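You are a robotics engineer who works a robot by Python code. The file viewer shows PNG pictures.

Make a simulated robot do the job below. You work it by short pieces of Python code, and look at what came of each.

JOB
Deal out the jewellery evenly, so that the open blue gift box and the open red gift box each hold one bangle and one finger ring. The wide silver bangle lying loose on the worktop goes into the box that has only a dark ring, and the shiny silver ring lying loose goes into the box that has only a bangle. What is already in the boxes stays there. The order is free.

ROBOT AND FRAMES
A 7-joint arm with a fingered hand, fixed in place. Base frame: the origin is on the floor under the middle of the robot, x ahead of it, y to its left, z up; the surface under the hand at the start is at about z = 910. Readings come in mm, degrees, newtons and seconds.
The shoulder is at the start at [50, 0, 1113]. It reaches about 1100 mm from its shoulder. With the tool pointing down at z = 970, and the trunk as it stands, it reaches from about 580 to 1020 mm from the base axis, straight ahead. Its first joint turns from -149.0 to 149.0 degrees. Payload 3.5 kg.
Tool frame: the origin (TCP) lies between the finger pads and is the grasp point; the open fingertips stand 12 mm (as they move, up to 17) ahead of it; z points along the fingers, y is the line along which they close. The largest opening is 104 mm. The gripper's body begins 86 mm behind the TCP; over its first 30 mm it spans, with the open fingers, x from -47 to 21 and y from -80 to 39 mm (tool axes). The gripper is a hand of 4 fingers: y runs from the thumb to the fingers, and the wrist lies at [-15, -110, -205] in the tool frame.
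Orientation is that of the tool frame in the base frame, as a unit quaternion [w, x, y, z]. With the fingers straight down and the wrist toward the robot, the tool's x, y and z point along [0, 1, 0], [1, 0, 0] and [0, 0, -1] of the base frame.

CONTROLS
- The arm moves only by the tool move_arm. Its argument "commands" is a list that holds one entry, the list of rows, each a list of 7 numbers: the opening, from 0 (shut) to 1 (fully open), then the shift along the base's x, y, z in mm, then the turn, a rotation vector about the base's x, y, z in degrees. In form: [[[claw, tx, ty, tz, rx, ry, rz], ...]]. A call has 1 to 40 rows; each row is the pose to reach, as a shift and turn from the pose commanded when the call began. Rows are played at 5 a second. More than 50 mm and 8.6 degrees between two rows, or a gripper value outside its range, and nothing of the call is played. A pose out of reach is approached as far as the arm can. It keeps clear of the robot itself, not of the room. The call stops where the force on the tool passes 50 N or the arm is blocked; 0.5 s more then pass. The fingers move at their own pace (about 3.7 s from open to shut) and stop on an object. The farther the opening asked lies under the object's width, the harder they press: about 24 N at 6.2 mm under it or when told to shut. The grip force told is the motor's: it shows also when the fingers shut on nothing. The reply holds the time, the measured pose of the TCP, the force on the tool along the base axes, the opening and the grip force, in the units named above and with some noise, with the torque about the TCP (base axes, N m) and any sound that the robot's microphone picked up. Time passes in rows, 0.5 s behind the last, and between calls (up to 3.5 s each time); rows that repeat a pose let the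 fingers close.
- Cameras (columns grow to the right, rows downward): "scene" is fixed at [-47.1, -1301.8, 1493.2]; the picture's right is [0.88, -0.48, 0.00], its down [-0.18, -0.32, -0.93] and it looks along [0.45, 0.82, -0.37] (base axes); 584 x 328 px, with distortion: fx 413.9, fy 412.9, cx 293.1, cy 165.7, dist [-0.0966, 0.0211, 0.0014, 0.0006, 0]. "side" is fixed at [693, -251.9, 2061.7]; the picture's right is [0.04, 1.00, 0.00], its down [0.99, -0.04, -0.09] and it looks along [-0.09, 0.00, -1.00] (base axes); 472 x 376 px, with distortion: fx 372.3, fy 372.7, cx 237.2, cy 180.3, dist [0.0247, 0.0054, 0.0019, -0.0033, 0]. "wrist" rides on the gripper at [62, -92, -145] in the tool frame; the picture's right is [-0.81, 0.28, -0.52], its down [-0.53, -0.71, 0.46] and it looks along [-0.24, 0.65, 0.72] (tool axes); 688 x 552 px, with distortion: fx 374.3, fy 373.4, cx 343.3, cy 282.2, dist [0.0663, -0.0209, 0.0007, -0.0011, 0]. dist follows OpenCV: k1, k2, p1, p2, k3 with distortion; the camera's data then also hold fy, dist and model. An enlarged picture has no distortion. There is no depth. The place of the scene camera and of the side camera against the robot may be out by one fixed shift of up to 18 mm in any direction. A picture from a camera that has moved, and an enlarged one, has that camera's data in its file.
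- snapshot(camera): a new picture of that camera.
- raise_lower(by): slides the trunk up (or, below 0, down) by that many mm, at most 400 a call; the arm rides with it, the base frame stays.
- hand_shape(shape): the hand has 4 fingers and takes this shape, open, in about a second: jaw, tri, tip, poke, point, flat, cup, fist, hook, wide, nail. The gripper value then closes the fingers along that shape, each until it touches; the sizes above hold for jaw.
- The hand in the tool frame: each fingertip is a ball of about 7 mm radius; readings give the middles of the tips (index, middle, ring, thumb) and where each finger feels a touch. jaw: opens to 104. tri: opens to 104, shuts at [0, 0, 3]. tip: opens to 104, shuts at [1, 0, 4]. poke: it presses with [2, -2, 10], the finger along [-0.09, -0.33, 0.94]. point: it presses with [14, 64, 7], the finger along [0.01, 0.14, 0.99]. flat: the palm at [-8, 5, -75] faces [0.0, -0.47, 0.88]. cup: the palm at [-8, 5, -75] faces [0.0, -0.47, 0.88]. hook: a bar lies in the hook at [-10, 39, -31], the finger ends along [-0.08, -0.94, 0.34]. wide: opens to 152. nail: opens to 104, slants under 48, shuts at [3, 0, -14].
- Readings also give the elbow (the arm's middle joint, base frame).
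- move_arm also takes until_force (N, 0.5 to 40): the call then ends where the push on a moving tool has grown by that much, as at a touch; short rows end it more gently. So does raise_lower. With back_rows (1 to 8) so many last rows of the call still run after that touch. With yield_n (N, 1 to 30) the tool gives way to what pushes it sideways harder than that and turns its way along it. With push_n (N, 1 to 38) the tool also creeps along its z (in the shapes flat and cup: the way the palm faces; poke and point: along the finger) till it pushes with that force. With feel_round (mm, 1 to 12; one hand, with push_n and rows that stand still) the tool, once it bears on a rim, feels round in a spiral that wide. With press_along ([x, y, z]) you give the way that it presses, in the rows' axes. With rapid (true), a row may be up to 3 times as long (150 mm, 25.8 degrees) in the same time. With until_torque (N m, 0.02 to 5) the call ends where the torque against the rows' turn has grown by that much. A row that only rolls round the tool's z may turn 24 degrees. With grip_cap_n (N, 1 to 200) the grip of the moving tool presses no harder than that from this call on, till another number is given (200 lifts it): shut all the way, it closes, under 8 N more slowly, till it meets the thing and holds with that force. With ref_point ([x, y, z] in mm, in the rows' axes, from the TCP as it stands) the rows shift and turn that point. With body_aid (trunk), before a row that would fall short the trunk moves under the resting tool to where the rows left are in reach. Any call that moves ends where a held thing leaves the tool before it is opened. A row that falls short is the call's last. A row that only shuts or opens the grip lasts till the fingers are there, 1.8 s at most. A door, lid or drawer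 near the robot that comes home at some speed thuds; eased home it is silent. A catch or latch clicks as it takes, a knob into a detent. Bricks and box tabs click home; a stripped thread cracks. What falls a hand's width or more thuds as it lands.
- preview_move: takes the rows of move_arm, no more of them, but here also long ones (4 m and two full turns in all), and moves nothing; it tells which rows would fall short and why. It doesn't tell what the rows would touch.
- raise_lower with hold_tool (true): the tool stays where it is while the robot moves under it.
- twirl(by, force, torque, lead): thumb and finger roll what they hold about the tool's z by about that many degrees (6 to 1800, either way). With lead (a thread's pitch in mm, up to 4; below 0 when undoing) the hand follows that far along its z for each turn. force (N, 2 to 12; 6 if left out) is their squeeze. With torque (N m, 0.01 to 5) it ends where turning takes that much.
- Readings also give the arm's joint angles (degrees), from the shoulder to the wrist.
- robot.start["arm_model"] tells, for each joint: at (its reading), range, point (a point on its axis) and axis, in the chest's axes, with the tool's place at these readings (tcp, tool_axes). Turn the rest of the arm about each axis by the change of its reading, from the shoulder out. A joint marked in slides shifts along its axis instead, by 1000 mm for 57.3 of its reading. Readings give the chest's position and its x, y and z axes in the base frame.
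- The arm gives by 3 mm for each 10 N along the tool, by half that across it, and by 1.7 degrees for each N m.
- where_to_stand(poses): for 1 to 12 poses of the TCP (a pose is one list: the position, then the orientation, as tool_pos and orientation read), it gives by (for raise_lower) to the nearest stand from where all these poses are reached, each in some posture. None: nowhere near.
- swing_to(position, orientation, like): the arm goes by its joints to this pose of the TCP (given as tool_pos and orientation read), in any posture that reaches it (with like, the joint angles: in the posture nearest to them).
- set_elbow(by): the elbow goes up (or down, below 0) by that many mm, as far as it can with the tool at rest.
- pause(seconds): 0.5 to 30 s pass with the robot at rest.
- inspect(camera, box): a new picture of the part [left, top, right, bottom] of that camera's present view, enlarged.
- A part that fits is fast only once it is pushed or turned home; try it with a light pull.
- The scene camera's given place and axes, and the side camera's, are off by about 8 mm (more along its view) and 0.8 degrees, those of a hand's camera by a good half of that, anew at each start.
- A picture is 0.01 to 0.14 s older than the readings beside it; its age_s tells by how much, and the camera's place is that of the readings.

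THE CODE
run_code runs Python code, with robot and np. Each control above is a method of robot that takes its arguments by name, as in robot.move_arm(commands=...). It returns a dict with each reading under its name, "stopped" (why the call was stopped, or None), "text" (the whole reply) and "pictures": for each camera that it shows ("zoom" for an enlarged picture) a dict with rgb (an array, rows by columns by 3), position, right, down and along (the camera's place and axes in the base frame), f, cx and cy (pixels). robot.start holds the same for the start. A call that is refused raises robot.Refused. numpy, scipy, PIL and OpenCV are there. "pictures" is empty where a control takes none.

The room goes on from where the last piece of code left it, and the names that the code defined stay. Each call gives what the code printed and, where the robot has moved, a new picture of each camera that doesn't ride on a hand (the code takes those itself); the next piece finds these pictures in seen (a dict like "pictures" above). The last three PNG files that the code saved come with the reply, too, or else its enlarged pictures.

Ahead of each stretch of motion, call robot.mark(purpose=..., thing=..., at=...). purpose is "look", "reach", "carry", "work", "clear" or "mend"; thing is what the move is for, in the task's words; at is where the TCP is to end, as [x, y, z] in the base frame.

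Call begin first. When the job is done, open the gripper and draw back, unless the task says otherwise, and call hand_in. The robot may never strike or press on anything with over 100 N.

Request:
begin()

```text
The code runs in /workdir/runs/start0.
t: 0.0
tool_pos: [560.0, -85.6, 1152.7]
orientation: [0.0, 0.707, 0.707, 0.0]
force: [-0.1, -0.3, -0.1]
moment: [0.0, 0.03, -0.02]
grip_width: 103.8
grasp_force: 0.1
shape: jaw
fingertips: [[6.1, 57.5, 3.0], [-11.5, 58.6, 4.0], [-28.2, 59.5, 0.1], [-0.1, -59.2, 1.9]]
joint angles: [14.2, 120.7, 2.1, 2.4, 8.6, -84.6, -12.3]
elbow: [365.1, -80.8, 1307.2]
trunk travel left (down, up): [-598.0, 112.0]
chest position: [-0.8, 0.7, 1113.7]
chest axes: [[1.0, 0.0004, 0.0005], [-0.0004, 1.0, -0.0003], [-0.0005, 0.0003, 1.0]]
at 0 s; pictures: scene, side
```

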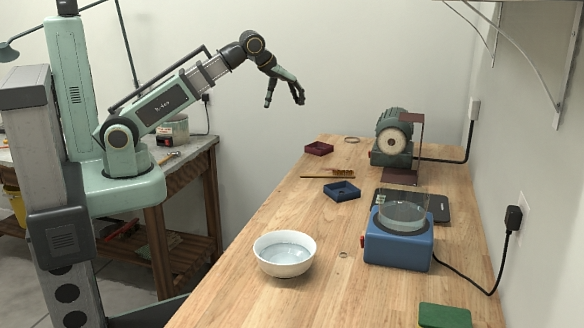

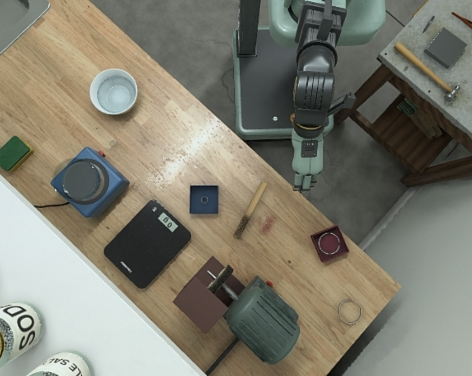

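```python
from PIL import Image
print(robot.start.keys())
print(robot.start['text'])
print(robot.start['arm_model'])
for k,v in robot.start['pictures'].items():
    print(k,{a:b for a,b in v.items() if a!='rgb'})
def save(p,name):
    Image.fromarray(np.asarray(p['rgb']).astype(np.uint8)).save(name)
Z={}
def zoom(cam,box,name):
    r=robot.inspect(camera=cam,box=box)
    p=r['pictures']['zoom']; Z[name]=p; save(p,name+'.png')
    print(name,p['rgb'].shape,{a:b for a,b in p.items() if a!='rgb'})
    return p
zoom('side',[174,170,234,230],'s_blue')
zoom('side',[300,215,360,275],'s_red')
zoom('side',[320,280,380,340],'s_bangle')
```

```text
dict_keys(['stopped', 'text', 't', 'tool_pos', 'orientation', 'force', 'moment', 'grip_width', 'grasp_force', 'shape', 'fingertips', 'joint angles', 'elbow', 'trunk travel left (down, up)', 'chest position', 'chest axes', 'pictures', 'arm_model'])
t: 0.0
tool_pos: [560.0, -85.6, 1152.7]
orientation: [0.0, 0.707, 0.707, 0.0]
force: [-0.1, -0.3, -0.1]
moment: [0.0, 0.03, -0.02]
grip_width: 103.8
grasp_force: 0.1
shape: jaw
fingertips: [[6.1, 57.5, 3.0], [-11.5, 58.6, 4.0], [-28.2, 59.5, 0.1], [-0.1, -59.2, 1.9]]
joint angles: [14.2, 120.7, 2.1, 2.4, 8.6, -84.6, -12.3]
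elbow: [365.1, -80.8, 1307.2]
trunk travel left (down, up): [-598.0, 112.0]
chest position: [-0.8, 0.7, 1113.7]
chest axes: [[1.0, 0.0004, 0.0005], [-0.0004, 1.0, -0.0003], [-0.0005, 0.0003, 1.0]]
{'at': [14.23, 120.7, 2.13, 2.37, 8.55, -84.62, -12.27], 'range': [[-147.0, 147.0], [38.0, 138.0], [0.0, 14.0], [0.0, 14.0], [-164.0, 164.0], [-115.0, 115.0], [-172.0, 172.0]], 'point': [[50.5, -0.3, -129.4], [50.6, -0.3, 0.6], [315.1, -67.4, 162.4], [366.2, -80.4, 193.7], [366.2, -80.4, 193.7], [449.6, -101.5, 244.7], [488.7, -101.5, 192.7]], 'axis': [[-0.0005, 0.0003, -1.0], [-0.2458, -0.9693, -0.0001], [0.8338, -0.2115, 0.51], [0.8338, -0.2115, 0.51], [0.8338, -0.2115, 0.51], [-0.1696, -0.9772, -0.1281], [0.6014, 0.0003, -0.799]], 'slides': [False, False, True, True, False, False, False], 'tcp': [559.9, -86.4, 39.4], 'tool_axes': [[-0.0003, 1.0, 0.0002], [1.0, 0.0003, -0.0006], [-0.0006, 0.0002, -1.0]]}
scene {'position': array([  -47.1, -1301.8,  1493.2]), 'right': array([ 0.8773, -0.4799,  0.    ]), 'down': array([-0.1775, -0.3245, -0.9291]), 'along': array([ 0.4459,  0.8151, -0.3699]), 'f': 413.9, 'cx': 293.1, 'cy': 165.7, 'fy': 412.9, 'dist': array([-0.0966,  0.0211,  0.0014,  0.0006,  0.    ]), 'model': 'radial', 'age_s': 0.03}
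wrist {'position': array([ 465. ,  -24.2, 1297.1]), 'right': array([ 0.2747, -0.81  ,  0.5182]), 'down': array([-0.7129, -0.5332, -0.4555]), 'along': array([ 0.6452, -0.2443, -0.7239]), 'f': 374.3, 'cx': 343.3, 'cy': 282.2, 'fy': 373.4, 'dist': array([ 0.0663, -0.0209,  0.0007, -0.0011,  0.    ]), 'model': 'radial', 'age_s': 0.043}
side {'position': array([ 693. , -251.9, 2061.7]), 'right': array([0.0447, 0.999 , 0.    ]), 'down': array([ 0.9946, -0.0445, -0.0932]), 'along': array([-0.0931,  0.0042, -0.9956]), 'f': 372.3, 'cx': 237.2, 'cy': 180.3, 'fy': 372.7, 'dist': array([ 0.0247,  0.0054,  0.0019, -0.0033,  0.    ]), 'model': 'radial', 'age_s': 0.023}
s_blue (376, 472, 3) {'position': array([ 693. , -251.9, 2061.7]), 'right': array([0.0447, 0.999 , 0.    ]), 'down': array([ 0.9946, -0.0445, -0.0932]), 'along': array([-0.0931,  0.0042, -0.9956]), 'f': 2339.0, 'cx': 444.0, 'cy': 64.5, 'age_s': 0.023}
s_red (376, 472, 3) {'position': array([ 693. , -251.9, 2061.7]), 'right': array([0.0447, 0.999 , 0.    ]), 'down': array([ 0.9946, -0.0445, -0.0932]), 'along': array([-0.0931,  0.0042, -0.9956]), 'f': 2345.3, 'cx': -348.8, 'cy': -217.8, 'age_s': 0.023}
s_bangle (376, 472, 3) {'position': array([ 693. , -251.9, 2061.7]), 'right': array([0.0447, 0.999 , 0.    ]), 'down': array([ 0.9946, -0.0445, -0.0932]), 'along': array([-0.0931,  0.0042, -0.9956]), 'f': 2361.6, 'cx': -478.2, 'cy': -628.5, 'age_s': 0.023}
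at 0 s; pictures: s_blue.png, s_red.png, s_bangle.png
```

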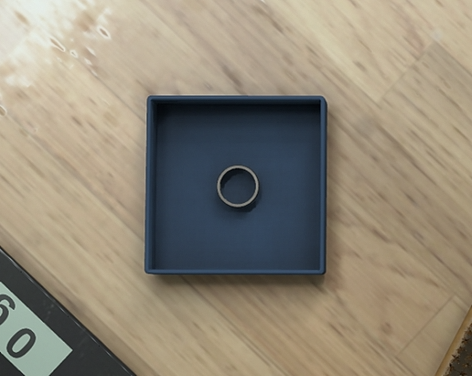

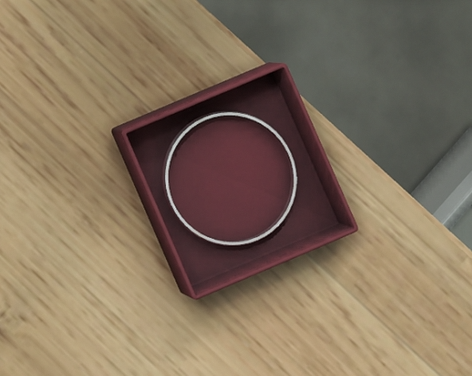

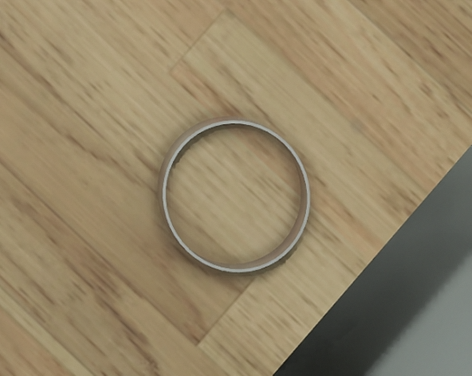

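```python
zoom('side',[60,110,120,170],'s_ring')
zoom('scene',[313,235,373,275],'c_ring')
p=robot.snapshot(camera='wrist')['pictures']['wrist']; Z['w0']=p; save(p,'w0.png')
```

```text
s_ring (376, 472, 3) {'position': array([ 693. , -251.9, 2061.7]), 'right': array([0.0447, 0.999 , 0.    ]), 'down': array([ 0.9946, -0.0445, -0.0932]), 'along': array([-0.0931,  0.0042, -0.9956]), 'f': 2345.3, 'cx': 1155.4, 'cy': 441.0, 'age_s': 0.023}
c_ring (327, 584, 3) {'position': array([  -47.1, -1301.8,  1493.2]), 'right': array([ 0.8773, -0.4799,  0.    ]), 'down': array([-0.1775, -0.3245, -0.9291]), 'along': array([ 0.4459,  0.8151, -0.3699]), 'f': 3308.0, 'cx': -109.8, 'cy': -556.3, 'age_s': 0.03}
at 0 s; pictures: s_ring.png, c_ring.png, w0.png
```

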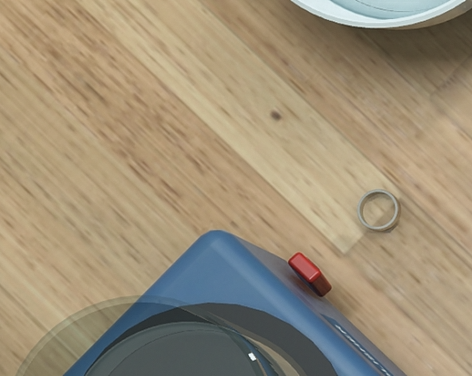

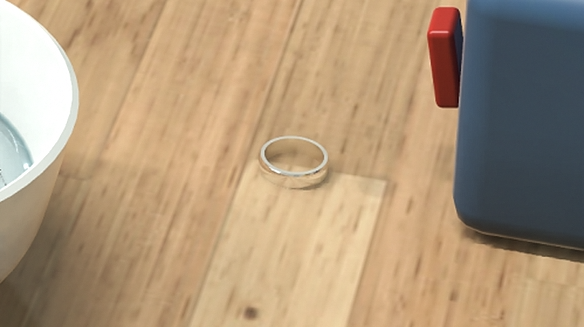

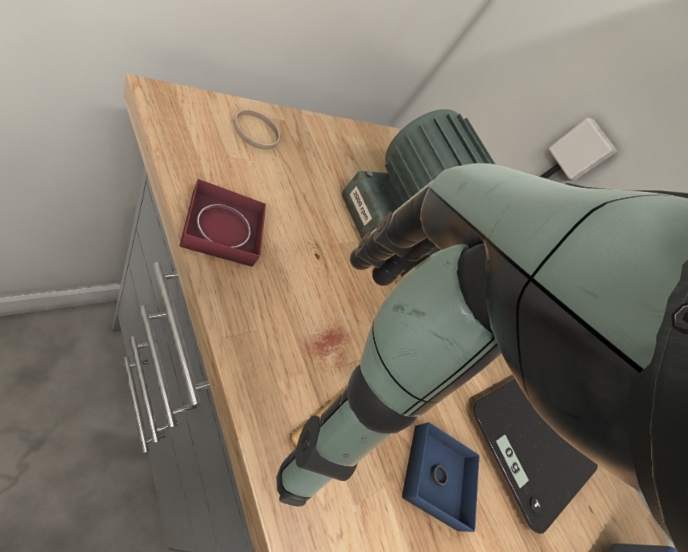

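```python
zoom('scene',[293,120,383,170],'c_red')
zoom('scene',[297,165,387,215],'c_blue')
zoom('scene',[280,90,480,220],'c_mid')
```

```text
c_red (327, 584, 3) {'position': array([  -47.1, -1301.8,  1493.2]), 'right': array([ 0.8773, -0.4799,  0.    ]), 'down': array([-0.1775, -0.3245, -0.9291]), 'along': array([ 0.4459,  0.8151, -0.3699]), 'f': 2670.5, 'cx': 0.5, 'cy': 298.5, 'age_s': 0.03}
c_blue (327, 584, 3) {'position': array([  -47.1, -1301.8,  1493.2]), 'right': array([ 0.8773, -0.4799,  0.    ]), 'down': array([-0.1775, -0.3245, -0.9291]), 'along': array([ 0.4459,  0.8151, -0.3699]), 'f': 2670.5, 'cx': -25.0, 'cy': 5.7, 'age_s': 0.03}
c_mid (327, 584, 3) {'position': array([  -47.1, -1301.8,  1493.2]), 'right': array([ 0.8773, -0.4799,  0.    ]), 'down': array([-0.1775, -0.3245, -0.9291]), 'along': array([ 0.4459,  0.8151, -0.3699]), 'f': 1016.9, 'cx': 73.3, 'cy': 191.0, 'age_s': 0.03}
at 0 s; pictures: c_red.png, c_blue.png, c_mid.png
```

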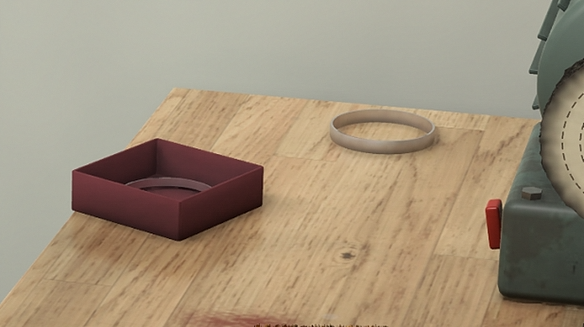

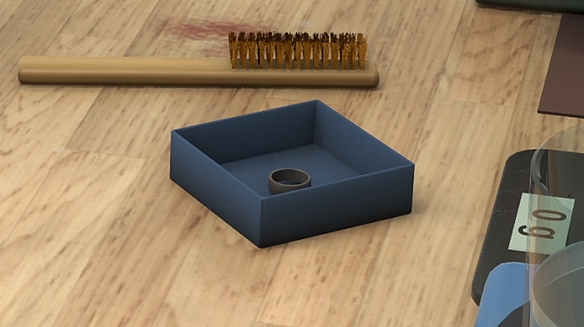

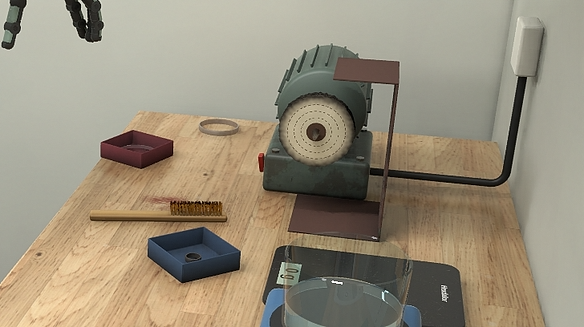

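```python
zoom('wrist',[200,85,320,181],'w_bangle')
zoom('wrist',[160,170,290,274],'w_red')
zoom('wrist',[370,415,520,535],'w_blue')
```

```text
w_bangle (548, 688, 3) {'position': array([ 465. ,  -24.2, 1297.1]), 'right': array([ 0.2747, -0.81  ,  0.5182]), 'down': array([-0.7129, -0.5332, -0.4555]), 'along': array([ 0.6452, -0.2443, -0.7239]), 'f': 2170.6, 'cx': 819.6, 'cy': 1128.3, 'age_s': 0.043}
w_red (548, 688, 3) {'position': array([ 465. ,  -24.2, 1297.1]), 'right': array([ 0.2747, -0.81  ,  0.5182]), 'down': array([-0.7129, -0.5332, -0.4555]), 'along': array([ 0.6452, -0.2443, -0.7239]), 'f': 1979.8, 'cx': 960.9, 'cy': 590.8, 'age_s': 0.043}
w_blue (548, 688, 3) {'position': array([ 465. ,  -24.2, 1297.1]), 'right': array([ 0.2747, -0.81  ,  0.5182]), 'down': array([-0.7129, -0.5332, -0.4555]), 'along': array([ 0.6452, -0.2443, -0.7239]), 'f': 1748.2, 'cx': -122.3, 'cy': -607.4, 'age_s': 0.043}
at 0 s; pictures: w_bangle.png, w_red.png, w_blue.png
```

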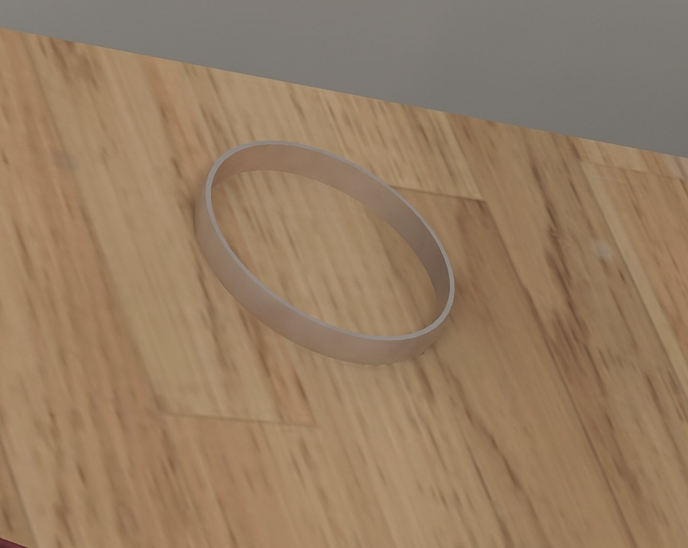

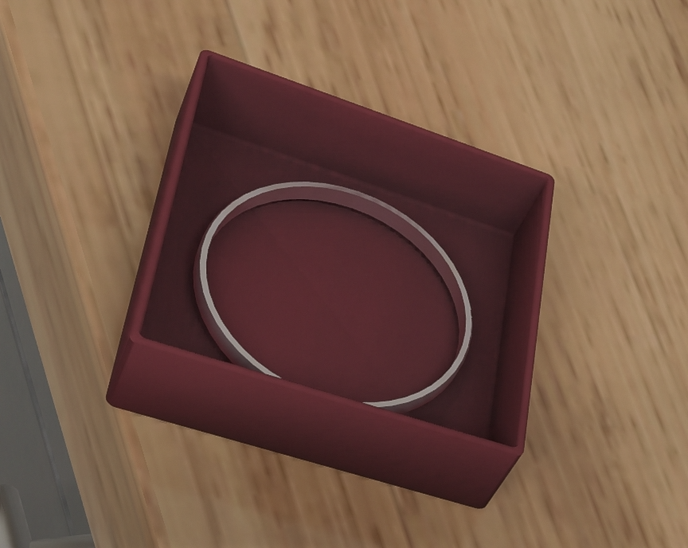

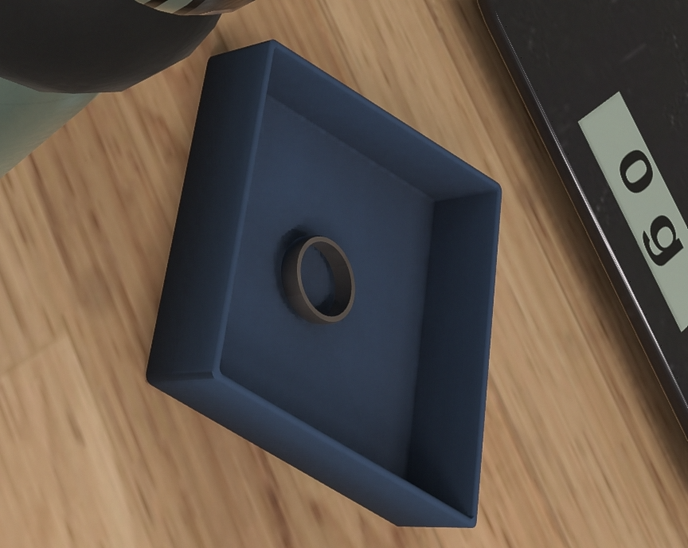

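```python
import cv2
from scipy.spatial.transform import Rotation as Rot
from scipy.optimize import least_squares
np.set_printoptions(precision=1,suppress=True,linewidth=160)
def ray(p,u,v):
    if 'dist' in p:
        K=np.array([[p['f'],0,p['cx']],[0,p.get('fy',p['f']),p['cy']],[0,0,1]])
        x,y=cv2.undistortPoints(np.array([[[u,v]]],float),K,np.array(p['dist'],float))[0,0]
    else:
        x=(u-p['cx'])/p['f']; y=(v-p['cy'])/p['f']
    d=x*np.array(p['right'])+y*np.array(p['down'])+np.array(p['along'])
    return np.array(p['position'],float),d/np.linalg.norm(d)
def onz(p,u,v,z):
    o,d=ray(p,u,v); return o+d*(z-o[2])/d[2]
def proj(p,P):
    P=np.atleast_2d(P)-np.array(p['position'])
    x=P@p['right']/(P@p['along']); y=P@p['down']/(P@p['along'])
    if 'dist' in p:
        k1,k2,p1,p2,k3=p['dist']; r2=x*x+y*y; s=1+k1*r2+k2*r2*r2+k3*r2**3
        x,y=x*s+2*p1*x*y+p2*(r2+2*x*x), y*s+p1*(r2+2*y*y)+2*p2*x*y
    return np.stack([p['cx']+p['f']*x,p['cy']+p.get('fy',p['f'])*y],1)
def tri(obs):
    A=np.zeros((3,3));b=np.zeros(3);R=[]
    for n,u,v in obs:
        o,d=ray(Z[n],u,v);M=np.eye(3)-np.outer(d,d);A+=M;b+=M@o;R.append((o,M))
    X=np.linalg.solve(A,b)
    return X,[round(float(np.linalg.norm(M@(X-o))),1) for o,M in R]
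pts={
'b_xm_ym':[('s_blue',148,96),('c_blue',262,199),('w_blue',216,376)],
'b_xm_yp':[('s_blue',326,97),('c_blue',171,130),('w_blue',273,41)],
'b_xp_yp':[('s_blue',325,274),('c_blue',317,100),('w_blue',501,186)],
'b_xp_ym':[('s_blue',145,273),('c_blue',414,165),('w_blue',476,524)],
'dring':[('s_blue',238,186),('c_blue',289.5,177),('w_blue',326,279)],
'r1':[('s_red',121,128),('c_red',72,170),('w_red',133,337)],
'r2':[('s_red',286,64),('c_red',157,139),('w_red',205,51)],
'r3':[('s_red',357,229),('c_red',263,166),('w_red',553,178)],
'r4':[('s_red',194,298),('c_red',180,200),('w_red',522,451)],
'bangle':[('s_bangle',237.5,196.5),('c_red',384,124.5),('w_bangle',330,240)],
'ring':[('s_ring',377,209),('c_ring',294,155)],
'knot':[('s_ring',276,115),('c_ring',250,313)],
}
for k,o in pts.items():
    print(k,*tri(o), [tri([o[i],o[j]])[0] for i in range(len(o)) for j in range(i)])
    print('    ',[onz(Z[n],u,v,920 if k in('dring','bangle','ring') else 938) for n,u,v in o])
```

```text
b_xm_ym [ 604.9 -366.1  922.1] [27.6, 23.5, 34.3] [array([ 600.1, -389.6,  955.1]), array([ 603.3, -392.3,  848.5]), array([ 614.9, -341.2,  918.3])]
     [array([ 596.8, -390.4,  938. ]), array([ 622.6, -361.9,  938. ]), array([ 586.4, -310.3,  938. ])]
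b_xm_yp [ 622.6 -295.4  961.3] [21.1, 14.8, 31.4] [array([ 604.4, -305.1,  955.6]), array([ 623.1, -287. ,  991.8]), array([ 637.7, -286.5,  954.8])]
     [array([ 601.1, -304.7,  938. ]), array([ 627.5, -274.1,  938. ]), array([ 670. , -313.6,  938. ])]
b_xp_yp [ 666.1 -332.   975.5] [32.3, 8.8, 31.6] [array([ 688.1, -309.1,  955.3]), array([ 660. , -320.8,  996.2]), array([ 649.5, -359.1,  979.1])]
     [array([ 686. , -308.5,  938. ]), array([ 713.9, -278.6,  938. ]), array([ 667. , -397.4,  938. ])]
b_xp_ym [ 647.  -403.7  945.5] [36.1, 33.1, 62.6] [array([ 683.8, -393.9,  955.2]), array([ 638.5, -416. ,  898.6]), array([ 621.8, -418.5,  952. ])]
     [array([ 681.6, -394.6,  938. ]), array([ 709.4, -366. ,  938. ]), array([ 583.6, -394.1,  938. ])]
dring [ 637.1 -350.1  933.7] [4.8, 10.7, 14.3] [array([ 644. , -349.8,  939.8]), array([ 634.8, -354.2,  916.7]), array([ 633.7, -351.6,  934.9])]
     [array([ 641.2, -350.2,  920. ]), array([ 670.7, -317.2,  920. ]), array([ 627.5, -355.6,  920. ])]
r1 [733.6   9.2 952.8] [51.6, 20.2, 38.5] [array([734.6, -23.6, 977.3]), array([768.6,  20.3, 858.6]), array([721.8,  36.5, 955.4])]
     [array([762.6, -31.7, 938. ]), array([768.9,  94.5, 938. ]), array([718.1,  42.1, 938. ])]
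r2 [759.2  39.8 978.2] [24.8, 32.8, 19.8] [array([755.2,  20.2, 986.5]), array([ 733.7,   42.4, 1002.6]), array([801.7,  65.9, 952.2])]
     [array([736. ,  48.6, 938. ]), array([849.8, 122.1, 938. ]), array([795.8,  70.5, 938. ])]
r3 [827.6  21.  955.6] [51.2, 31.3, 32.4] [array([842.9,  52. , 946.1]), array([799. ,  25.3, 984.5]), array([831.7, -10.7, 951.2])]
     [array([814.8,  76.7, 938. ]), array([880.4,  42.5, 938. ]), array([824.9,  -7.7, 938. ])]
r4 [802.4 -12.9 928.6] [43.3, 23.0, 44.6] [array([824.9,  11.1, 933.4]), array([844.4, -10.8, 837.3]), array([752.7, -39.2, 953.1])]
     [array([843.4,  -2.4, 938. ]), array([798.9,  13. , 938. ]), array([747.5, -36.3, 938. ])]
bangle [985.7  67.6 928.8] [2.8, 14.9, 16.9] [array([986.9,  63.2, 943.5]), array([994.9,  73.6, 901.8]), array([980. ,  63.9, 931.3])]
     [array([990.5,  71.7, 920. ]), array([1033.9,  119.9,  920. ]), array([969.2,  66.1, 920. ])]
ring [ 458.5 -623.4  931.5] [2.4, 2.4] [array([ 458.5, -623.4,  931.5])]
     [array([ 454.2, -625.7,  920. ]), array([ 470.9, -610.8,  920. ])]
knot [ 408.1 -674.3  925.8] [2.3, 2.3] [array([ 408.1, -674.3,  925.8])]
     [array([ 409.3, -668.4,  938. ]), array([ 400.2, -689.1,  938. ])]
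at 0 s; pictures: none, as the robot has not moved
```

```python
pts={
'b_xm_ym':[('s_blue',148,96),('c_blue',262,199),('w_blue',476,524)],
'b_xm_yp':[('s_blue',326,97),('c_blue',171,130),('w_blue',216,376)],
'b_xp_yp':[('s_blue',325,274),('c_blue',317,100),('w_blue',273,41)],
'b_xp_ym':[('s_blue',145,273),('c_blue',414,165),('w_blue',501,186)],
'dring':[('s_blue',238,186),('c_blue',289.5,177),('w_blue',326,279)],
'r1':[('s_red',121,128),('c_red',180,200),('w_red',522,451)],
'r2':[('s_red',286,64),('c_red',72,170),('w_red',129,339)],
'r3':[('s_red',357,229),('c_red',157,139),('w_red',205,51)],
'r4':[('s_red',194,298),('c_red',263,166),('w_red',553,178)],
'r1b':[('c_red',180,240),('w_red',484,507)],
'r2b':[('c_red',72,210),('w_red',107,403)],
'b_xm_ypb':[('c_blue',170,179),('w_blue',147,379)],
'b_xm_ymb':[('c_blue',260,247),('w_blue',398,526)],
'bangle':[('s_bangle',237.5,196.5),('c_red',384,124.5),('w_bangle',330,240)],
'ring':[('s_ring',377,209),('c_ring',294,155)],
'knot':[('s_ring',276,115),('c_ring',250,313)],
'knot2':[('c_red',347,256),('w0',317.5,255.5)],
'corner':[('c_red',174,88),('w0',127,74),('side0',400.5,286)],
}
Z['side0']=robot.start['pictures']['side'];Z['scene0']=robot.start['pictures']['scene']
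def camof(n): return 'side' if n.startswith('s_') or n.startswith('side') else 'scene' if n.startswith('c_') or n.startswith('scene') else 'wrist'
def corr(p,c):
    # c: rotation (deg) and shift (mm) in camera axes
    q=dict(p); A=np.stack([p['right'],p['down'],p['along']],1)
    B=A@Rot.from_rotvec(np.radians(c[:3])).as_matrix()
    q['right'],q['down'],q['along']=B.T
    q['position']=np.array(p['position'])+A@c[3:6]
    return q
def bundle(pts,extra=None,verbose=True):
    keys=list(pts)
    x0=np.concatenate([np.zeros(21)]+[tri(pts[k])[0] for k in keys])
    def cam(n,x):
        c=camof(n); i={'side':0,'scene':6,'wrist':12}[c]
        q=corr(Z[n],x[i:i+6])
        if c!='wrist': q['position']=q['position']+x[18:21]
        return q
    def res(x):
        r=[x[0:3]/.5,x[3:6]/np.array([5,5,8]),x[6:9]/.5,x[9:12]/np.array([5,5,8]),x[12:15]/.3,x[15:18]/np.array([2.5,2.5,4]),x[18:21]/8]
        cams={}
        P={k:x[21+3*i:24+3*i] for i,k in enumerate(keys)}
        for k in keys:
            for n,u,v in pts[k]:
                if n not in cams: cams[n]=cam(n,x)
                s=0.7 if 'dist' in Z[n] else (3 if camof(n)=='wrist' else 1.5)
                r.append((proj(cams[n],P[k])[0]-[u,v])/s)
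        if extra: r.append(np.array(extra(P)))
        return np.concatenate(r)
    s=least_squares(res,x0,loss='soft_l1')
    C=np.linalg.inv(s.jac.T@s.jac); sd=np.sqrt(np.diag(C))
    P={k:s.x[21+3*i:24+3*i] for i,k in enumerate(keys)}
    if verbose:
        with np.printoptions(precision=2): print('cost',s.cost,s.x[:6],s.x[6:12],s.x[12:18],s.x[18:21])
        for i,k in enumerate(keys): print(k,P[k],sd[21+3*i:24+3*i])
    return P,s.x[:21],lambda n:cam(n,s.x)
tablepts=['r1b','r2b','b_xm_ypb','b_xm_ymb','knot','knot2','corner']
def ex(P):
    zs=np.array([P[k][2] for k in tablepts]); 
    return list((zs-zs.mean())/0.7)
P,cx,CAM=bundle(pts,ex)
```

```text
cost 8.231953222119238 [ 0.24 -0.05 -0.28 -0.99 -1.13  1.33] [-0.38 -0.34  0.04 -0.99  1.76  0.1 ] [ 0.06  0.09  0.07  0.22 -0.8  -0.1 ] [-8.82 -2.57 -6.46]
b_xm_ym [ 583.8 -393.2  939.7] [3.9 3.8 4.5]
b_xm_yp [ 587.1 -308.9  940. ] [3.8 3.5 4.5]
b_xp_yp [ 671.1 -312.6  939.4] [4.  3.6 4.6]
b_xp_ym [ 667.6 -397.1  939.4] [4.1 3.9 4.6]
dring [ 627.3 -353.1  923.8] [4.  3.7 4.6]
r1 [746.7 -36.9 940.8] [4.3 3.3 4.6]
r2 [718.9  42.5 939.3] [4.3 3.5 4.7]
r3 [797.4  70.6 939. ] [4.7 3.7 4.7]
r4 [825.9  -7.8 939.7] [4.7 3.5 4.7]
r1b [748.4 -36.5 914.3] [4.3 3.4 4.7]
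r2b [718.8  41.9 914.1] [4.2 3.5 4.7]
b_xm_ypb [ 587.4 -309.4  913.9] [3.9 3.6 4.6]
b_xm_ymb [ 583.6 -392.7  914.4] [4.  3.9 4.6]
bangle [971.3  66.  921.6] [5.7 4.  5. ]
ring [ 442.4 -628.9  919.1] [4.2 4.7 4.7]
knot [ 392.1 -680.2  914.1] [4.3 4.9 4.7]
knot2 [ 823.2 -103.7  914. ] [4.7 3.5 4.7]
corner [905.8 224.1 914. ] [5.6 4.8 4.8]
at 0 s; pictures: none, as the robot has not moved
```

```python
zoom('scene',[215,25,355,115],'c_hand')
zoom('scene',[245,185,445,295],'c_cleaner')
zoom('side',[30,60,190,230],'s_cleaner')
```

```text
c_hand (327, 584, 3) {'position': array([  -47.1, -1301.8,  1493.2]), 'right': array([ 0.9, -0.5,  0. ]), 'down': array([-0.2, -0.3, -0.9]), 'along': array([ 0.4,  0.8, -0.4]), 'f': 1465.4, 'cx': 321.3, 'cy': 507.6, 'age_s': 0.03}
c_cleaner (327, 584, 3) {'position': array([  -47.1, -1301.8,  1493.2]), 'right': array([ 0.9, -0.5,  0. ]), 'down': array([-0.2, -0.3, -0.9]), 'along': array([ 0.4,  0.8, -0.4]), 'f': 1186.6, 'cx': 139.2, 'cy': -53.8, 'age_s': 0.03}
s_cleaner (376, 472, 3) {'position': array([ 693. , -251.9, 2061.7]), 'right': array([0., 1., 0.]), 'down': array([ 1. , -0. , -0.1]), 'along': array([-0.1,  0. , -1. ]), 'f': 826.6, 'cx': 515.0, 'cy': 266.3, 'age_s': 0.023}
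at 0 s; pictures: c_hand.png, c_cleaner.png, s_cleaner.png
```

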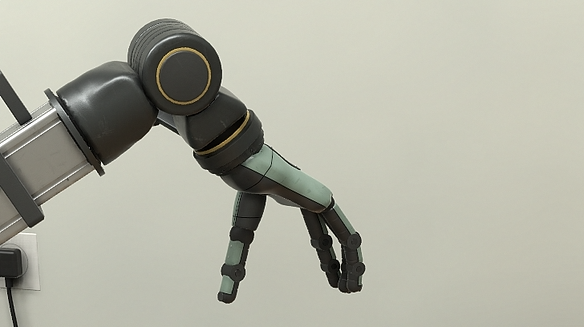

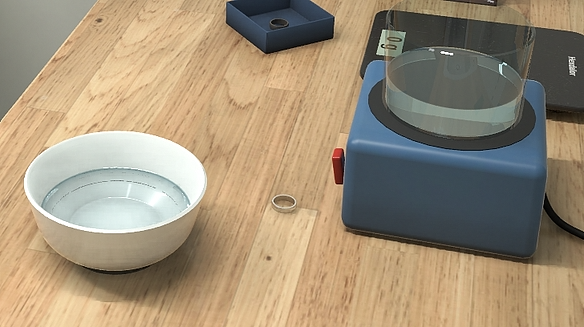

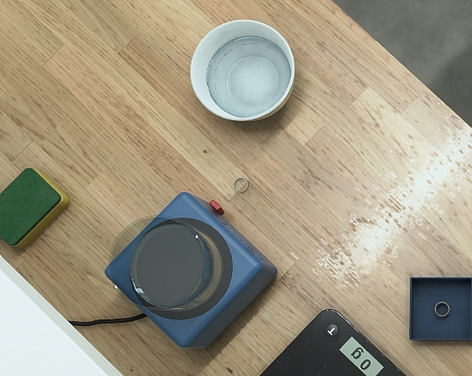

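```python
def tri2(obs):
    A=np.zeros((3,3));b=np.zeros(3);R=[]
    for n,u,v in obs:
        o,d=ray(CAM(n),u,v);M=np.eye(3)-np.outer(d,d);A+=M;b+=M@o;R.append((o,M))
    X=np.linalg.solve(A,b)
    return X,[round(float(np.linalg.norm(M@(X-o))),1) for o,M in R]
def circfit(P):
    P=np.array(P)[:,:2]; A=np.c_[2*P,np.ones(len(P))]; s=np.linalg.lstsq(A,(P**2).sum(1),rcond=None)[0]
    r=np.sqrt(s[2]+s[0]**2+s[1]**2); return s[:2],round(r,2),round(np.std(np.linalg.norm(P-s[:2],axis=1)),2)
def circ(n,uv,z): return circfit([onz(CAM(n),u,v,z) for u,v in uv])
print('bangle side',circ('s_bangle',[(163,197),(312,197),(237,120.5),(237,272.5)],923))
print('bangle wrist',circ('w_bangle',[(205,192),(270,140),(455,285),(388,339.5)],922))
print('ring side',circ('s_ring',[(356,210),(400,210),(378,188),(378,232)],917))
print('dring side',circ('s_blue',[(217,186),(260,186),(238,165),(238,207)],924))
a=onz(CAM('c_red'),384,154,914); print('bangle front bottom',a)
o,d=ray(CAM('c_red'),384,140); print('top',o+d*np.linalg.norm((a-o)[:2])/np.linalg.norm(d[:2]))
a=onz(CAM('c_ring'),294,187.5,914); print('ring front bottom',a)
o,d=ray(CAM('c_ring'),294,174); print('top',o+d*np.linalg.norm((a-o)[:2])/np.linalg.norm(d[:2]))
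print('switch top',tri2([('s_ring',305,267),('c_ring',443,21)]))
print('cleaner top corner near',tri2([('s_cleaner',185,193),('c_cleaner',348,143)]))
print('cleaner top corner far',tri2([('s_cleaner',264,264),('c_cleaner',369,63)]))
print('cleaner top corner back',tri2([('s_cleaner',106,272),('c_cleaner',545,168)]))
print('bowl',tri2([('s_cleaner',242,68.5),('c_cleaner',116,180)]))
print('bowl',circ('s_cleaner',[(190,70),(295,68),(243,20),(243,118)],975))
print('beaker top',tri2([('s_cleaner',158,262),('c_mid',348,260)]))
print('beaker',circ('s_cleaner',[(111,258),(160,216),(204,262),(160,307)],1070))
print('grinder',tri2([('side0',278,322),('c_mid',328,50)]))
```

```text
bangle side (array([970.8,  65.9]), np.float64(34.51), np.float64(0.14))
bangle wrist (array([971.5,  65.2]), np.float64(34.35), np.float64(0.19))
ring side (array([ 442.4, -629.1]), np.float64(10.91), np.float64(0.08))
dring side (array([ 627.3, -353. ]), np.float64(10.26), np.float64(0.12))
bangle front bottom [950.3  35.2 914. ]
top [949.9  35.5 923.6]
ring front bottom [ 437.3 -636.6  914. ]
top [ 437.1 -636.5  918.7]
switch top (array([ 478.7, -648.1,  965. ]), [0.5, 0.5])
cleaner top corner near (array([ 466.2, -676.6,  993.6]), [0.3, 0.3])
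cleaner top corner far (array([ 564.5, -576.2,  992.9]), [1.5, 1.5])
cleaner top corner back (array([ 567.5, -778.6,  997. ]), [2.2, 2.2])
bowl (array([ 296.2, -608.2,  973.9]), [0.7, 0.7])
bowl (array([ 296.4, -606.8]), np.float64(69.14), np.float64(1.37))
beaker top (array([ 565.9, -679. , 1072. ]), [1.6, 1.6])
beaker (array([ 563.7, -679.6]), np.float64(55.38), np.float64(0.48))
grinder (array([ 956.8, -177.7, 1109.7]), [18.9, 18.9])
at 0 s; pictures: none, as the robot has not moved
```

```python
robot.mark(purpose='reach',thing='wide silver bangle',at=[971,66,925])
r=robot.hand_shape(shape='tip'); print(r['text']); last=r
zoom('scene',[250,55,330,115],'c_hand')
zoom('side',[275,135,345,200],'s_hand')
p=robot.snapshot(camera='wrist')['pictures']['wrist']; Z['w1']=p; save(p,'w1.png')
```

```text
t: 0.9
tool_pos: [560.2, -86.0, 1152.5]
orientation: [0.0, 0.707, 0.707, 0.001]
force: [0.3, 0.0, -0.8]
moment: [-0.01, -0.01, 0.01]
grip_width: 103.0
grasp_force: 0.0
shape: tip
fingertips: [[1.9, 57.5, 3.1], [-9.0, -4.2, -42.0], [-24.3, -7.4, -50.4], [-0.1, -59.2, 1.9]]
joint angles: [14.2, 120.7, 2.1, 2.4, 8.5, -84.5, -12.3]
elbow: [367.0, -77.9, 1306.9]
trunk travel left (down, up): [-598.0, 112.0]
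chest position: [-0.8, 0.7, 1113.7]
chest axes: [[1.0, 0.0, 0.0005], [0.0, 1.0, -0.0003], [-0.0005, 0.0003, 1.0]]
c_hand (327, 584, 3) {'position': array([  -47.1, -1301.8,  1493.2]), 'right': array([ 0.9, -0.5,  0. ]), 'down': array([-0.2, -0.3, -0.9]), 'along': array([ 0.4,  0.8, -0.4]), 'f': 2214.9, 'cx': 308.8, 'cy': 599.5, 'age_s': 0.03}
s_hand (376, 472, 3) {'position': array([ 693. , -251.9, 2061.7]), 'right': array([0., 1., 0.]), 'down': array([ 1. , -0. , -0.1]), 'along': array([-0.1,  0. , -1. ]), 'f': 2155.3, 'cx': -186.2, 'cy': 262.4, 'age_s': 0.023}
at 1 s; pictures: scene, side, c_hand.png, s_hand.png, w1.png
```

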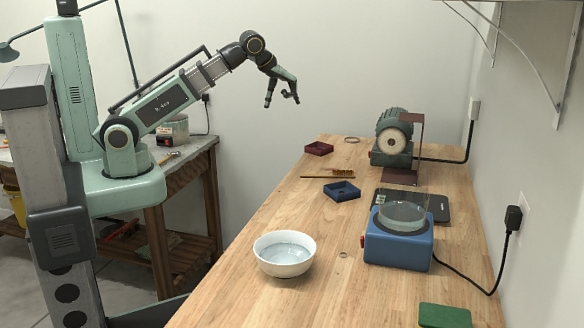

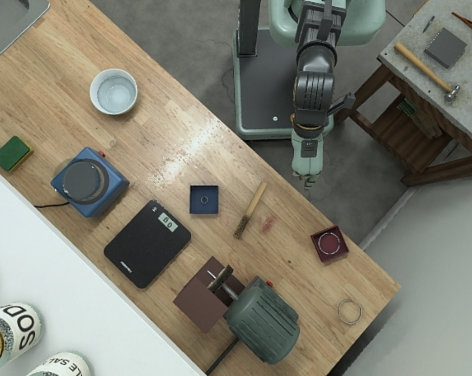

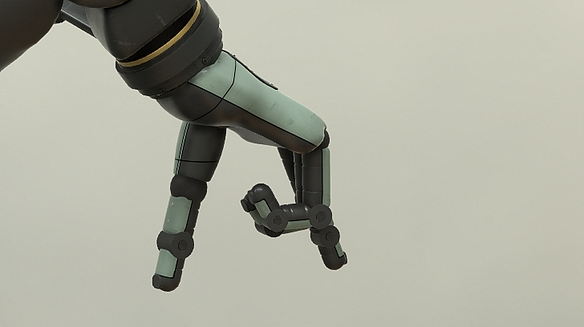

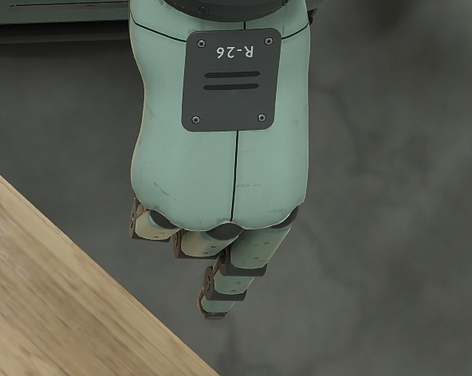

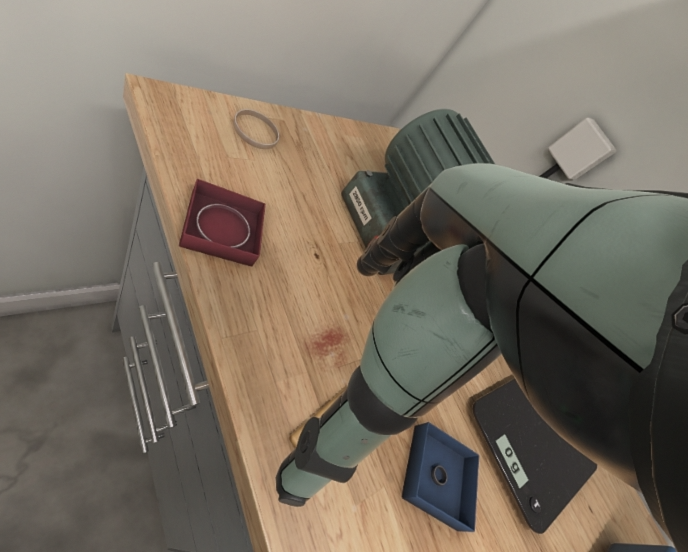

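```python
print('grinder base front near corner',onz(CAM('c_mid'),264,191,914), 'far top',onz(CAM('w0'),342,192,970), onz(CAM('w0'),360,172,975))
print('grinder switch',onz(CAM('side0'),269,284,960))
print('guard base',onz(CAM('c_mid'),288,231,916),onz(CAM('c_mid'),298,194,916))
print('guard top',tri2([('c_mid',334,78),('side0',173.5,302)]),tri2([('c_mid',337,58),('side0',196,278)]))
print('scale corner',onz(CAM('side0'),191,235,930),onz(CAM('side0'),152,199,930))
print('brush',onz(CAM('side0'),264,183,920),onz(CAM('side0'),236,237,930))
R0=np.array([[0,1,0],[1,0,0],[0,0,-1]],float).T
def Ryaw(y): return Rot.from_euler('z',y,degrees=True)*Rot.from_matrix(R0)
def quat(R): q=R.as_quat(); return [q[3],q[0],q[1],q[2]]
def Rof(r): q=r['orientation']; return Rot.from_quat([q[1],q[2],q[3],q[0]])
def yawof(r): return np.degrees((Rof(r)*Rot.from_matrix(R0).inv()).as_rotvec())
cmd={'p':np.array([560.0,-85.7,1152.7]),'yaw':0.0,'g':1.0}
def bez(C,t):
    C=[np.array(c,float) for c in C]
    while len(C)>1: C=[(1-t)*a+t*b for a,b in zip(C[:-1],C[1:])]
    return C[0]
def plan(ctrl,yaw=None,g=None,step=42,dyaw=7.5,nmin=2,gfrac=0.7):
    p0=cmd['p'];y0=cmd['yaw'];g0=cmd['g']
    yaw=y0 if yaw is None else yaw; g=g0 if g is None else g
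    T=np.linspace(0,1,400);Q=np.array([bez([p0]+list(ctrl),t) for t in T])
    L=np.r_[0,np.cumsum(np.linalg.norm(np.diff(Q,axis=0),axis=1))]
    def prof(u,a=0.25):
        v=1/(1-a)
        return np.where(u<a,v*u*u/(2*a),np.where(u>1-a,1-v*(1-u)**2/(2*a),v*(u-a/2)))
    n=max(nmin,int(np.ceil(max(L[-1]/step,abs(yaw-y0)/dyaw)/0.75)))
    u=np.arange(1,n+1)/n; s=prof(u)
    rows=[]
    for ui,si in zip(u,s):
        p=np.array([np.interp(si*L[-1],L,Q[:,k]) for k in range(3)])
        rows.append([float(g0+(g-g0)*min(1,ui/gfrac)),*map(float,p-p0),0.,0.,float((yaw-y0)*si)])
    return rows
def run(rows,**kw):
    global last
    r=robot.move_arm(commands=[rows],**kw); last=r
    cmd['p']=cmd['p']+np.array(rows[-1][1:4]);cmd['yaw']+=rows[-1][6];cmd['g']=rows[-1][0]
    print(r['text']); print('stopped',r['stopped'],'cmd',cmd,'rot',np.round(yawof(r),2))
    return r
def snap(name):
    p=robot.snapshot(camera='wrist')['pictures']['wrist']; Z[name]=p; save(p,name+'.png'); return p
def zoom(cam,box,name):
    p=robot.inspect(camera=cam,box=[int(b) for b in box])['pictures']['zoom']; Z[name]=p; save(p,name+'.png'); return p
W=[([971,66,970],15),([971,66,922],15),([971,66,990],15),([627,-353,990],42.6),([627,-353,926],42.6),([627,-353,1040],42.6),([442,-629,1040],40),([442,-629,925],40),([442,-629,1040],40),([772,17,1000],30),([772,17,930],30)]
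print(robot.preview_move(commands=[[[1,*map(float,np.array(p)-cmd['p']),0,0,y] for p,y in W]])['text'])
```

```text
grinder base front near corner [ 859.6 -202.3  914. ] far top [901.3 -84.8 970. ] [960.8 -95.1 975. ]
grinder switch [ 877.5 -172.1  960. ]
guard base [ 794.5 -336.5  916. ] [ 892.9 -239.6  916. ]
guard top (array([ 847.5, -390.5, 1144. ]), [36.1, 36.1]) (array([ 824.6, -360.6, 1157.3]), [3.9, 3.9])
scale corner [ 731.1 -395.6  930. ] [ 619.1 -509.8  930. ]
brush [ 583.5 -169.9  920. ] [ 742.6 -261.8  930. ]
would fall short: row 6, 7, 8, 9, 10 (row 6: the arm would meet the robot's body; short by 24.0 mm and 0.0 degrees; another posture of the arm reaches the last pose; with body_aid the robot looks for a place from which the rows are in reach)
fingertips at the last pose, as now bent (base frame): [[821.0, 46.0, 927.0], [772.0, 7.0, 972.0], [778.0, -9.0, 980.0], [720.0, -13.0, 928.0]]
at 1 s; pictures: scene, side
```

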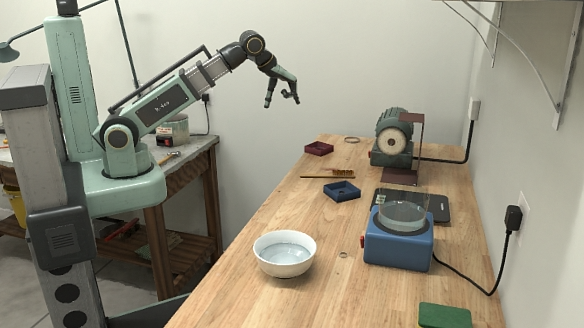

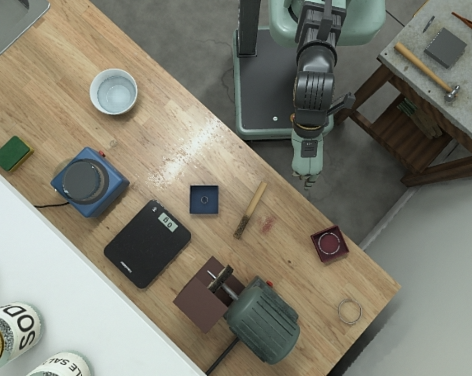

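```python
def pv(W): 
    return robot.preview_move(commands=[[[1,*map(float,np.array(p)-cmd['p']),0,0,y-cmd['yaw']] for p,y in W]])['text'].split('\n')[0]
for yr in [-140,-134,-120,-105,-90,-20,0,10,20,30]:
    W=[([971,66,970],0),([971,66,922],0),([971,66,990],0),([627,-353,990],-47.4),([627,-353,926],-47.4),([627,-353,1000],-47.4),([442,-629,1000],yr),([442,-629,925],yr),([442,-629,1000],yr),([772,17,1000],-25),([772,17,930],-25)]
    print(yr,pv(W))
```

```text
-140 every row is in reach
-134 every row is in reach
-120 every row is in reach
-105 every row is in reach
-90 every row is in reach
-20 every row is in reach
0 every row is in reach
10 every row is in reach
20 every row is in reach
30 would fall short: row 7, 10, 11 (row 7: the arm would meet the robot's body; short by 24.0 mm and 6.0 degrees; another posture of the arm reaches the last pose; with body_aid the robot looks for a place from which the rows are in reach)
at 1 s; pictures: scene, side
```

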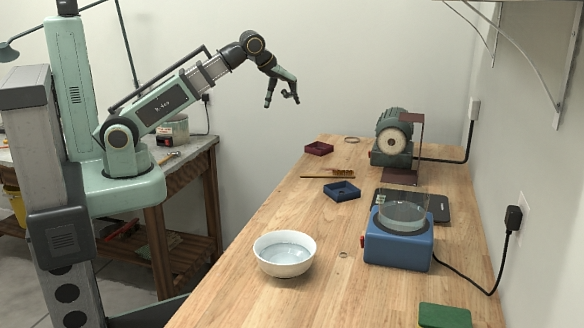

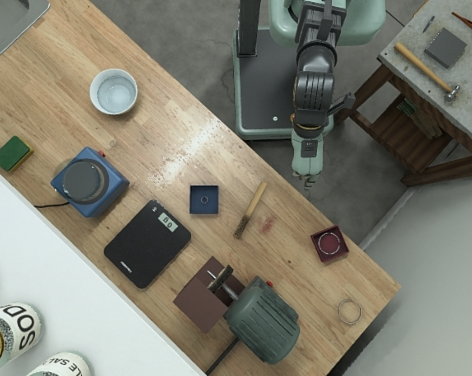

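```python
robot.mark(purpose='reach',thing='wide silver bangle',at=[971,66,925])
rows=plan([[930,51,1090],[971,66,965]],yaw=0,g=0.82)
print(len(rows))
r=run(rows)
p=snap('w2')
uv=proj(p,[971,66,922])[0]; print(uv)
zoom('wrist',[uv[0]-110,uv[1]-88,uv[0]+110,uv[1]+88],'w_b2')
uv=proj(CAM('scene0'),[971,66,950])[0]
zoom('scene',[uv[0]-48,uv[1]-27,uv[0]+48,uv[1]+27],'c_b2')
RD={'b2':r}
```

```text
16
t: 5.0
tool_pos: [970.6, 65.9, 964.5]
orientation: [0.0, 0.707, 0.707, 0.0]
force: [0.1, -0.2, -0.7]
moment: [-0.04, 0.02, -0.01]
grip_width: 85.1
grasp_force: 0.0
shape: tip
fingertips: [[0.5, 49.9, 4.7], [-8.6, -4.5, -48.0], [-25.4, -7.3, -55.1], [0.2, -50.8, 3.1]]
joint angles: [-3.6, 94.0, 11.7, 11.9, -2.5, -57.0, 4.2]
elbow: [758.7, 41.4, 1160.2]
joints allow a turn about the tool's z of: [60.0, -50.0]
trunk travel left (down, up): [-598.0, 112.0]
chest position: [0.2, 0.8, 1111.9]
chest axes: [[1.0, 0.0, 0.0], [0.0, 1.0, -0.0005], [0.0, 0.0005, 1.0]]
stopped None cmd {'p': array([971.,  66., 965.]), 'yaw': 0.0, 'g': 0.82} rot [0. 0. 0.]
[306.  375.1]
at 5 s; pictures: scene, side, w2.png, w_b2.png, c_b2.png
```

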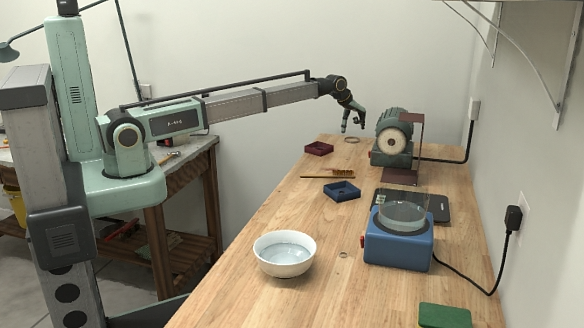

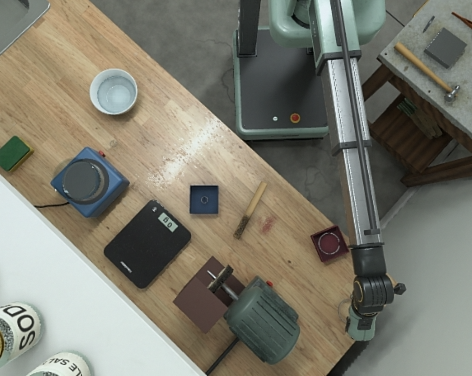

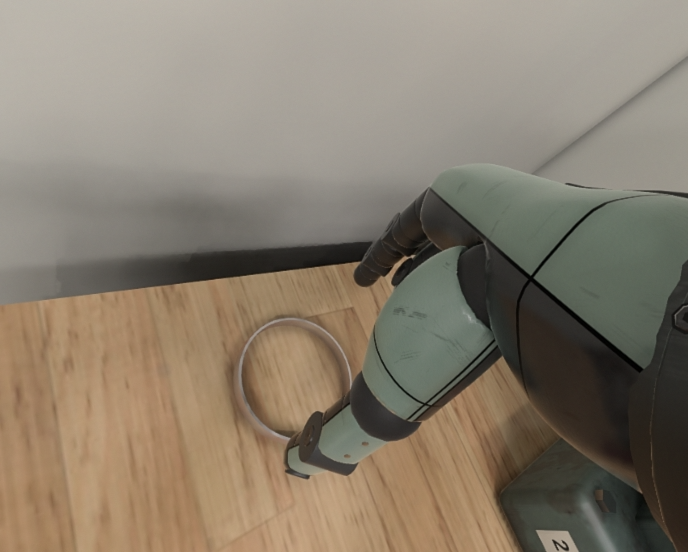

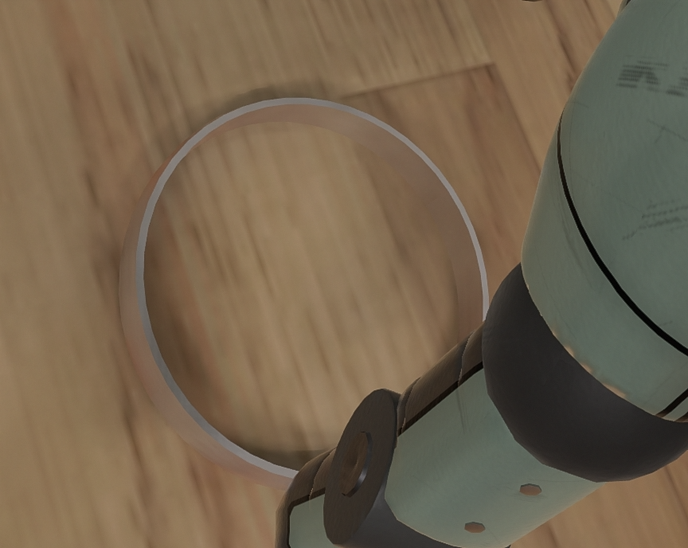

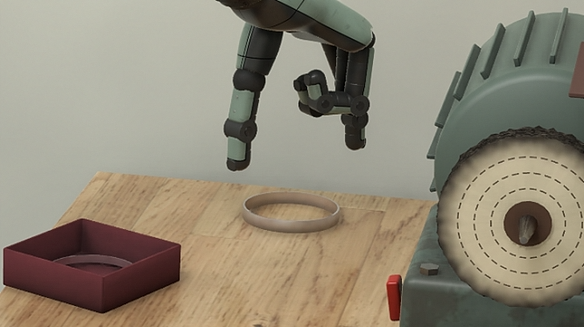

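```python
uvb=[(136,262),(150,195),(200,130),(298,97.5),(400,133),(460,199),(488,290),(146,335),(190,421),(250,462),(290,476)]
for z in [915,918,920,922,924]:
    print(z,circ('w_b2',uvb,z),circ('w_bangle',[(205,192),(270,140),(455,285),(388,339.5)],z))
def tips(r): return np.array(r['tool_pos'])+Rof(r).apply(np.array(r['fingertips']))
T=tips(RD['b2']);print(T)
print(proj(CAM('c_b2'),T[[0,3]]),proj(CAM('w2'),T[[0,3]]))
from PIL import ImageDraw
def overlay(n,Ps,name,camf=None,rad=None,scale=1):
    im=Image.fromarray(np.asarray(Z[n]['rgb']).astype(np.uint8)); 
    im=im.resize((im.width*scale,im.height*scale),Image.LANCZOS); d=ImageDraw.Draw(im)
    c=(camf or CAM)(n)
    for Pp in Ps:
        u,v=(proj(c,Pp)[0]+0.5)*scale-0.5
        rr=1 if rad is None else scale*rad*c['f']/((Pp-c['position'])@c['along'])
        d.ellipse([u-rr,v-rr,u+rr,v+rr],outline=(255,0,0))
    im.save(name)
zoom('wrist',[320,235,420,315],'w_idx')
zoom('wrist',[255,410,355,490],'w_th')
overlay('w_idx',T[[0]],'o1.png',rad=7);overlay('w_th',T[[3]],'o2.png',rad=7);overlay('c_b2',T,'o3.png',rad=7,scale=2)
```

```text
915 (array([974.1,  67.2]), np.float64(35.62), np.float64(0.22)) (array([980.9,  66.8]), np.float64(34.99), np.float64(0.2))
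918 (array([972.6,  68.2]), np.float64(35.07), np.float64(0.21)) (array([976.9,  66.1]), np.float64(34.72), np.float64(0.19))
920 (array([971.6,  68.8]), np.float64(34.71), np.float64(0.21)) (array([974.2,  65.7]), np.float64(34.54), np.float64(0.19))
922 (array([970.6,  69.4]), np.float64(34.34), np.float64(0.21)) (array([971.5,  65.2]), np.float64(34.35), np.float64(0.19))
924 (array([969.6,  70.1]), np.float64(33.98), np.float64(0.21)) (array([968.8,  64.7]), np.float64(34.17), np.float64(0.19))
[[1020.5   66.4  959.8]
 [ 966.1   57.3 1012.5]
 [ 963.3   40.5 1019.6]
 [ 919.8   66.1  961.4]]
[[349.3 145.7]
 [234.5 163.9]] [[363.  283.2]
 [304.8 464. ]]
at 5 s; pictures: o1.png, o2.png, o3.png
```

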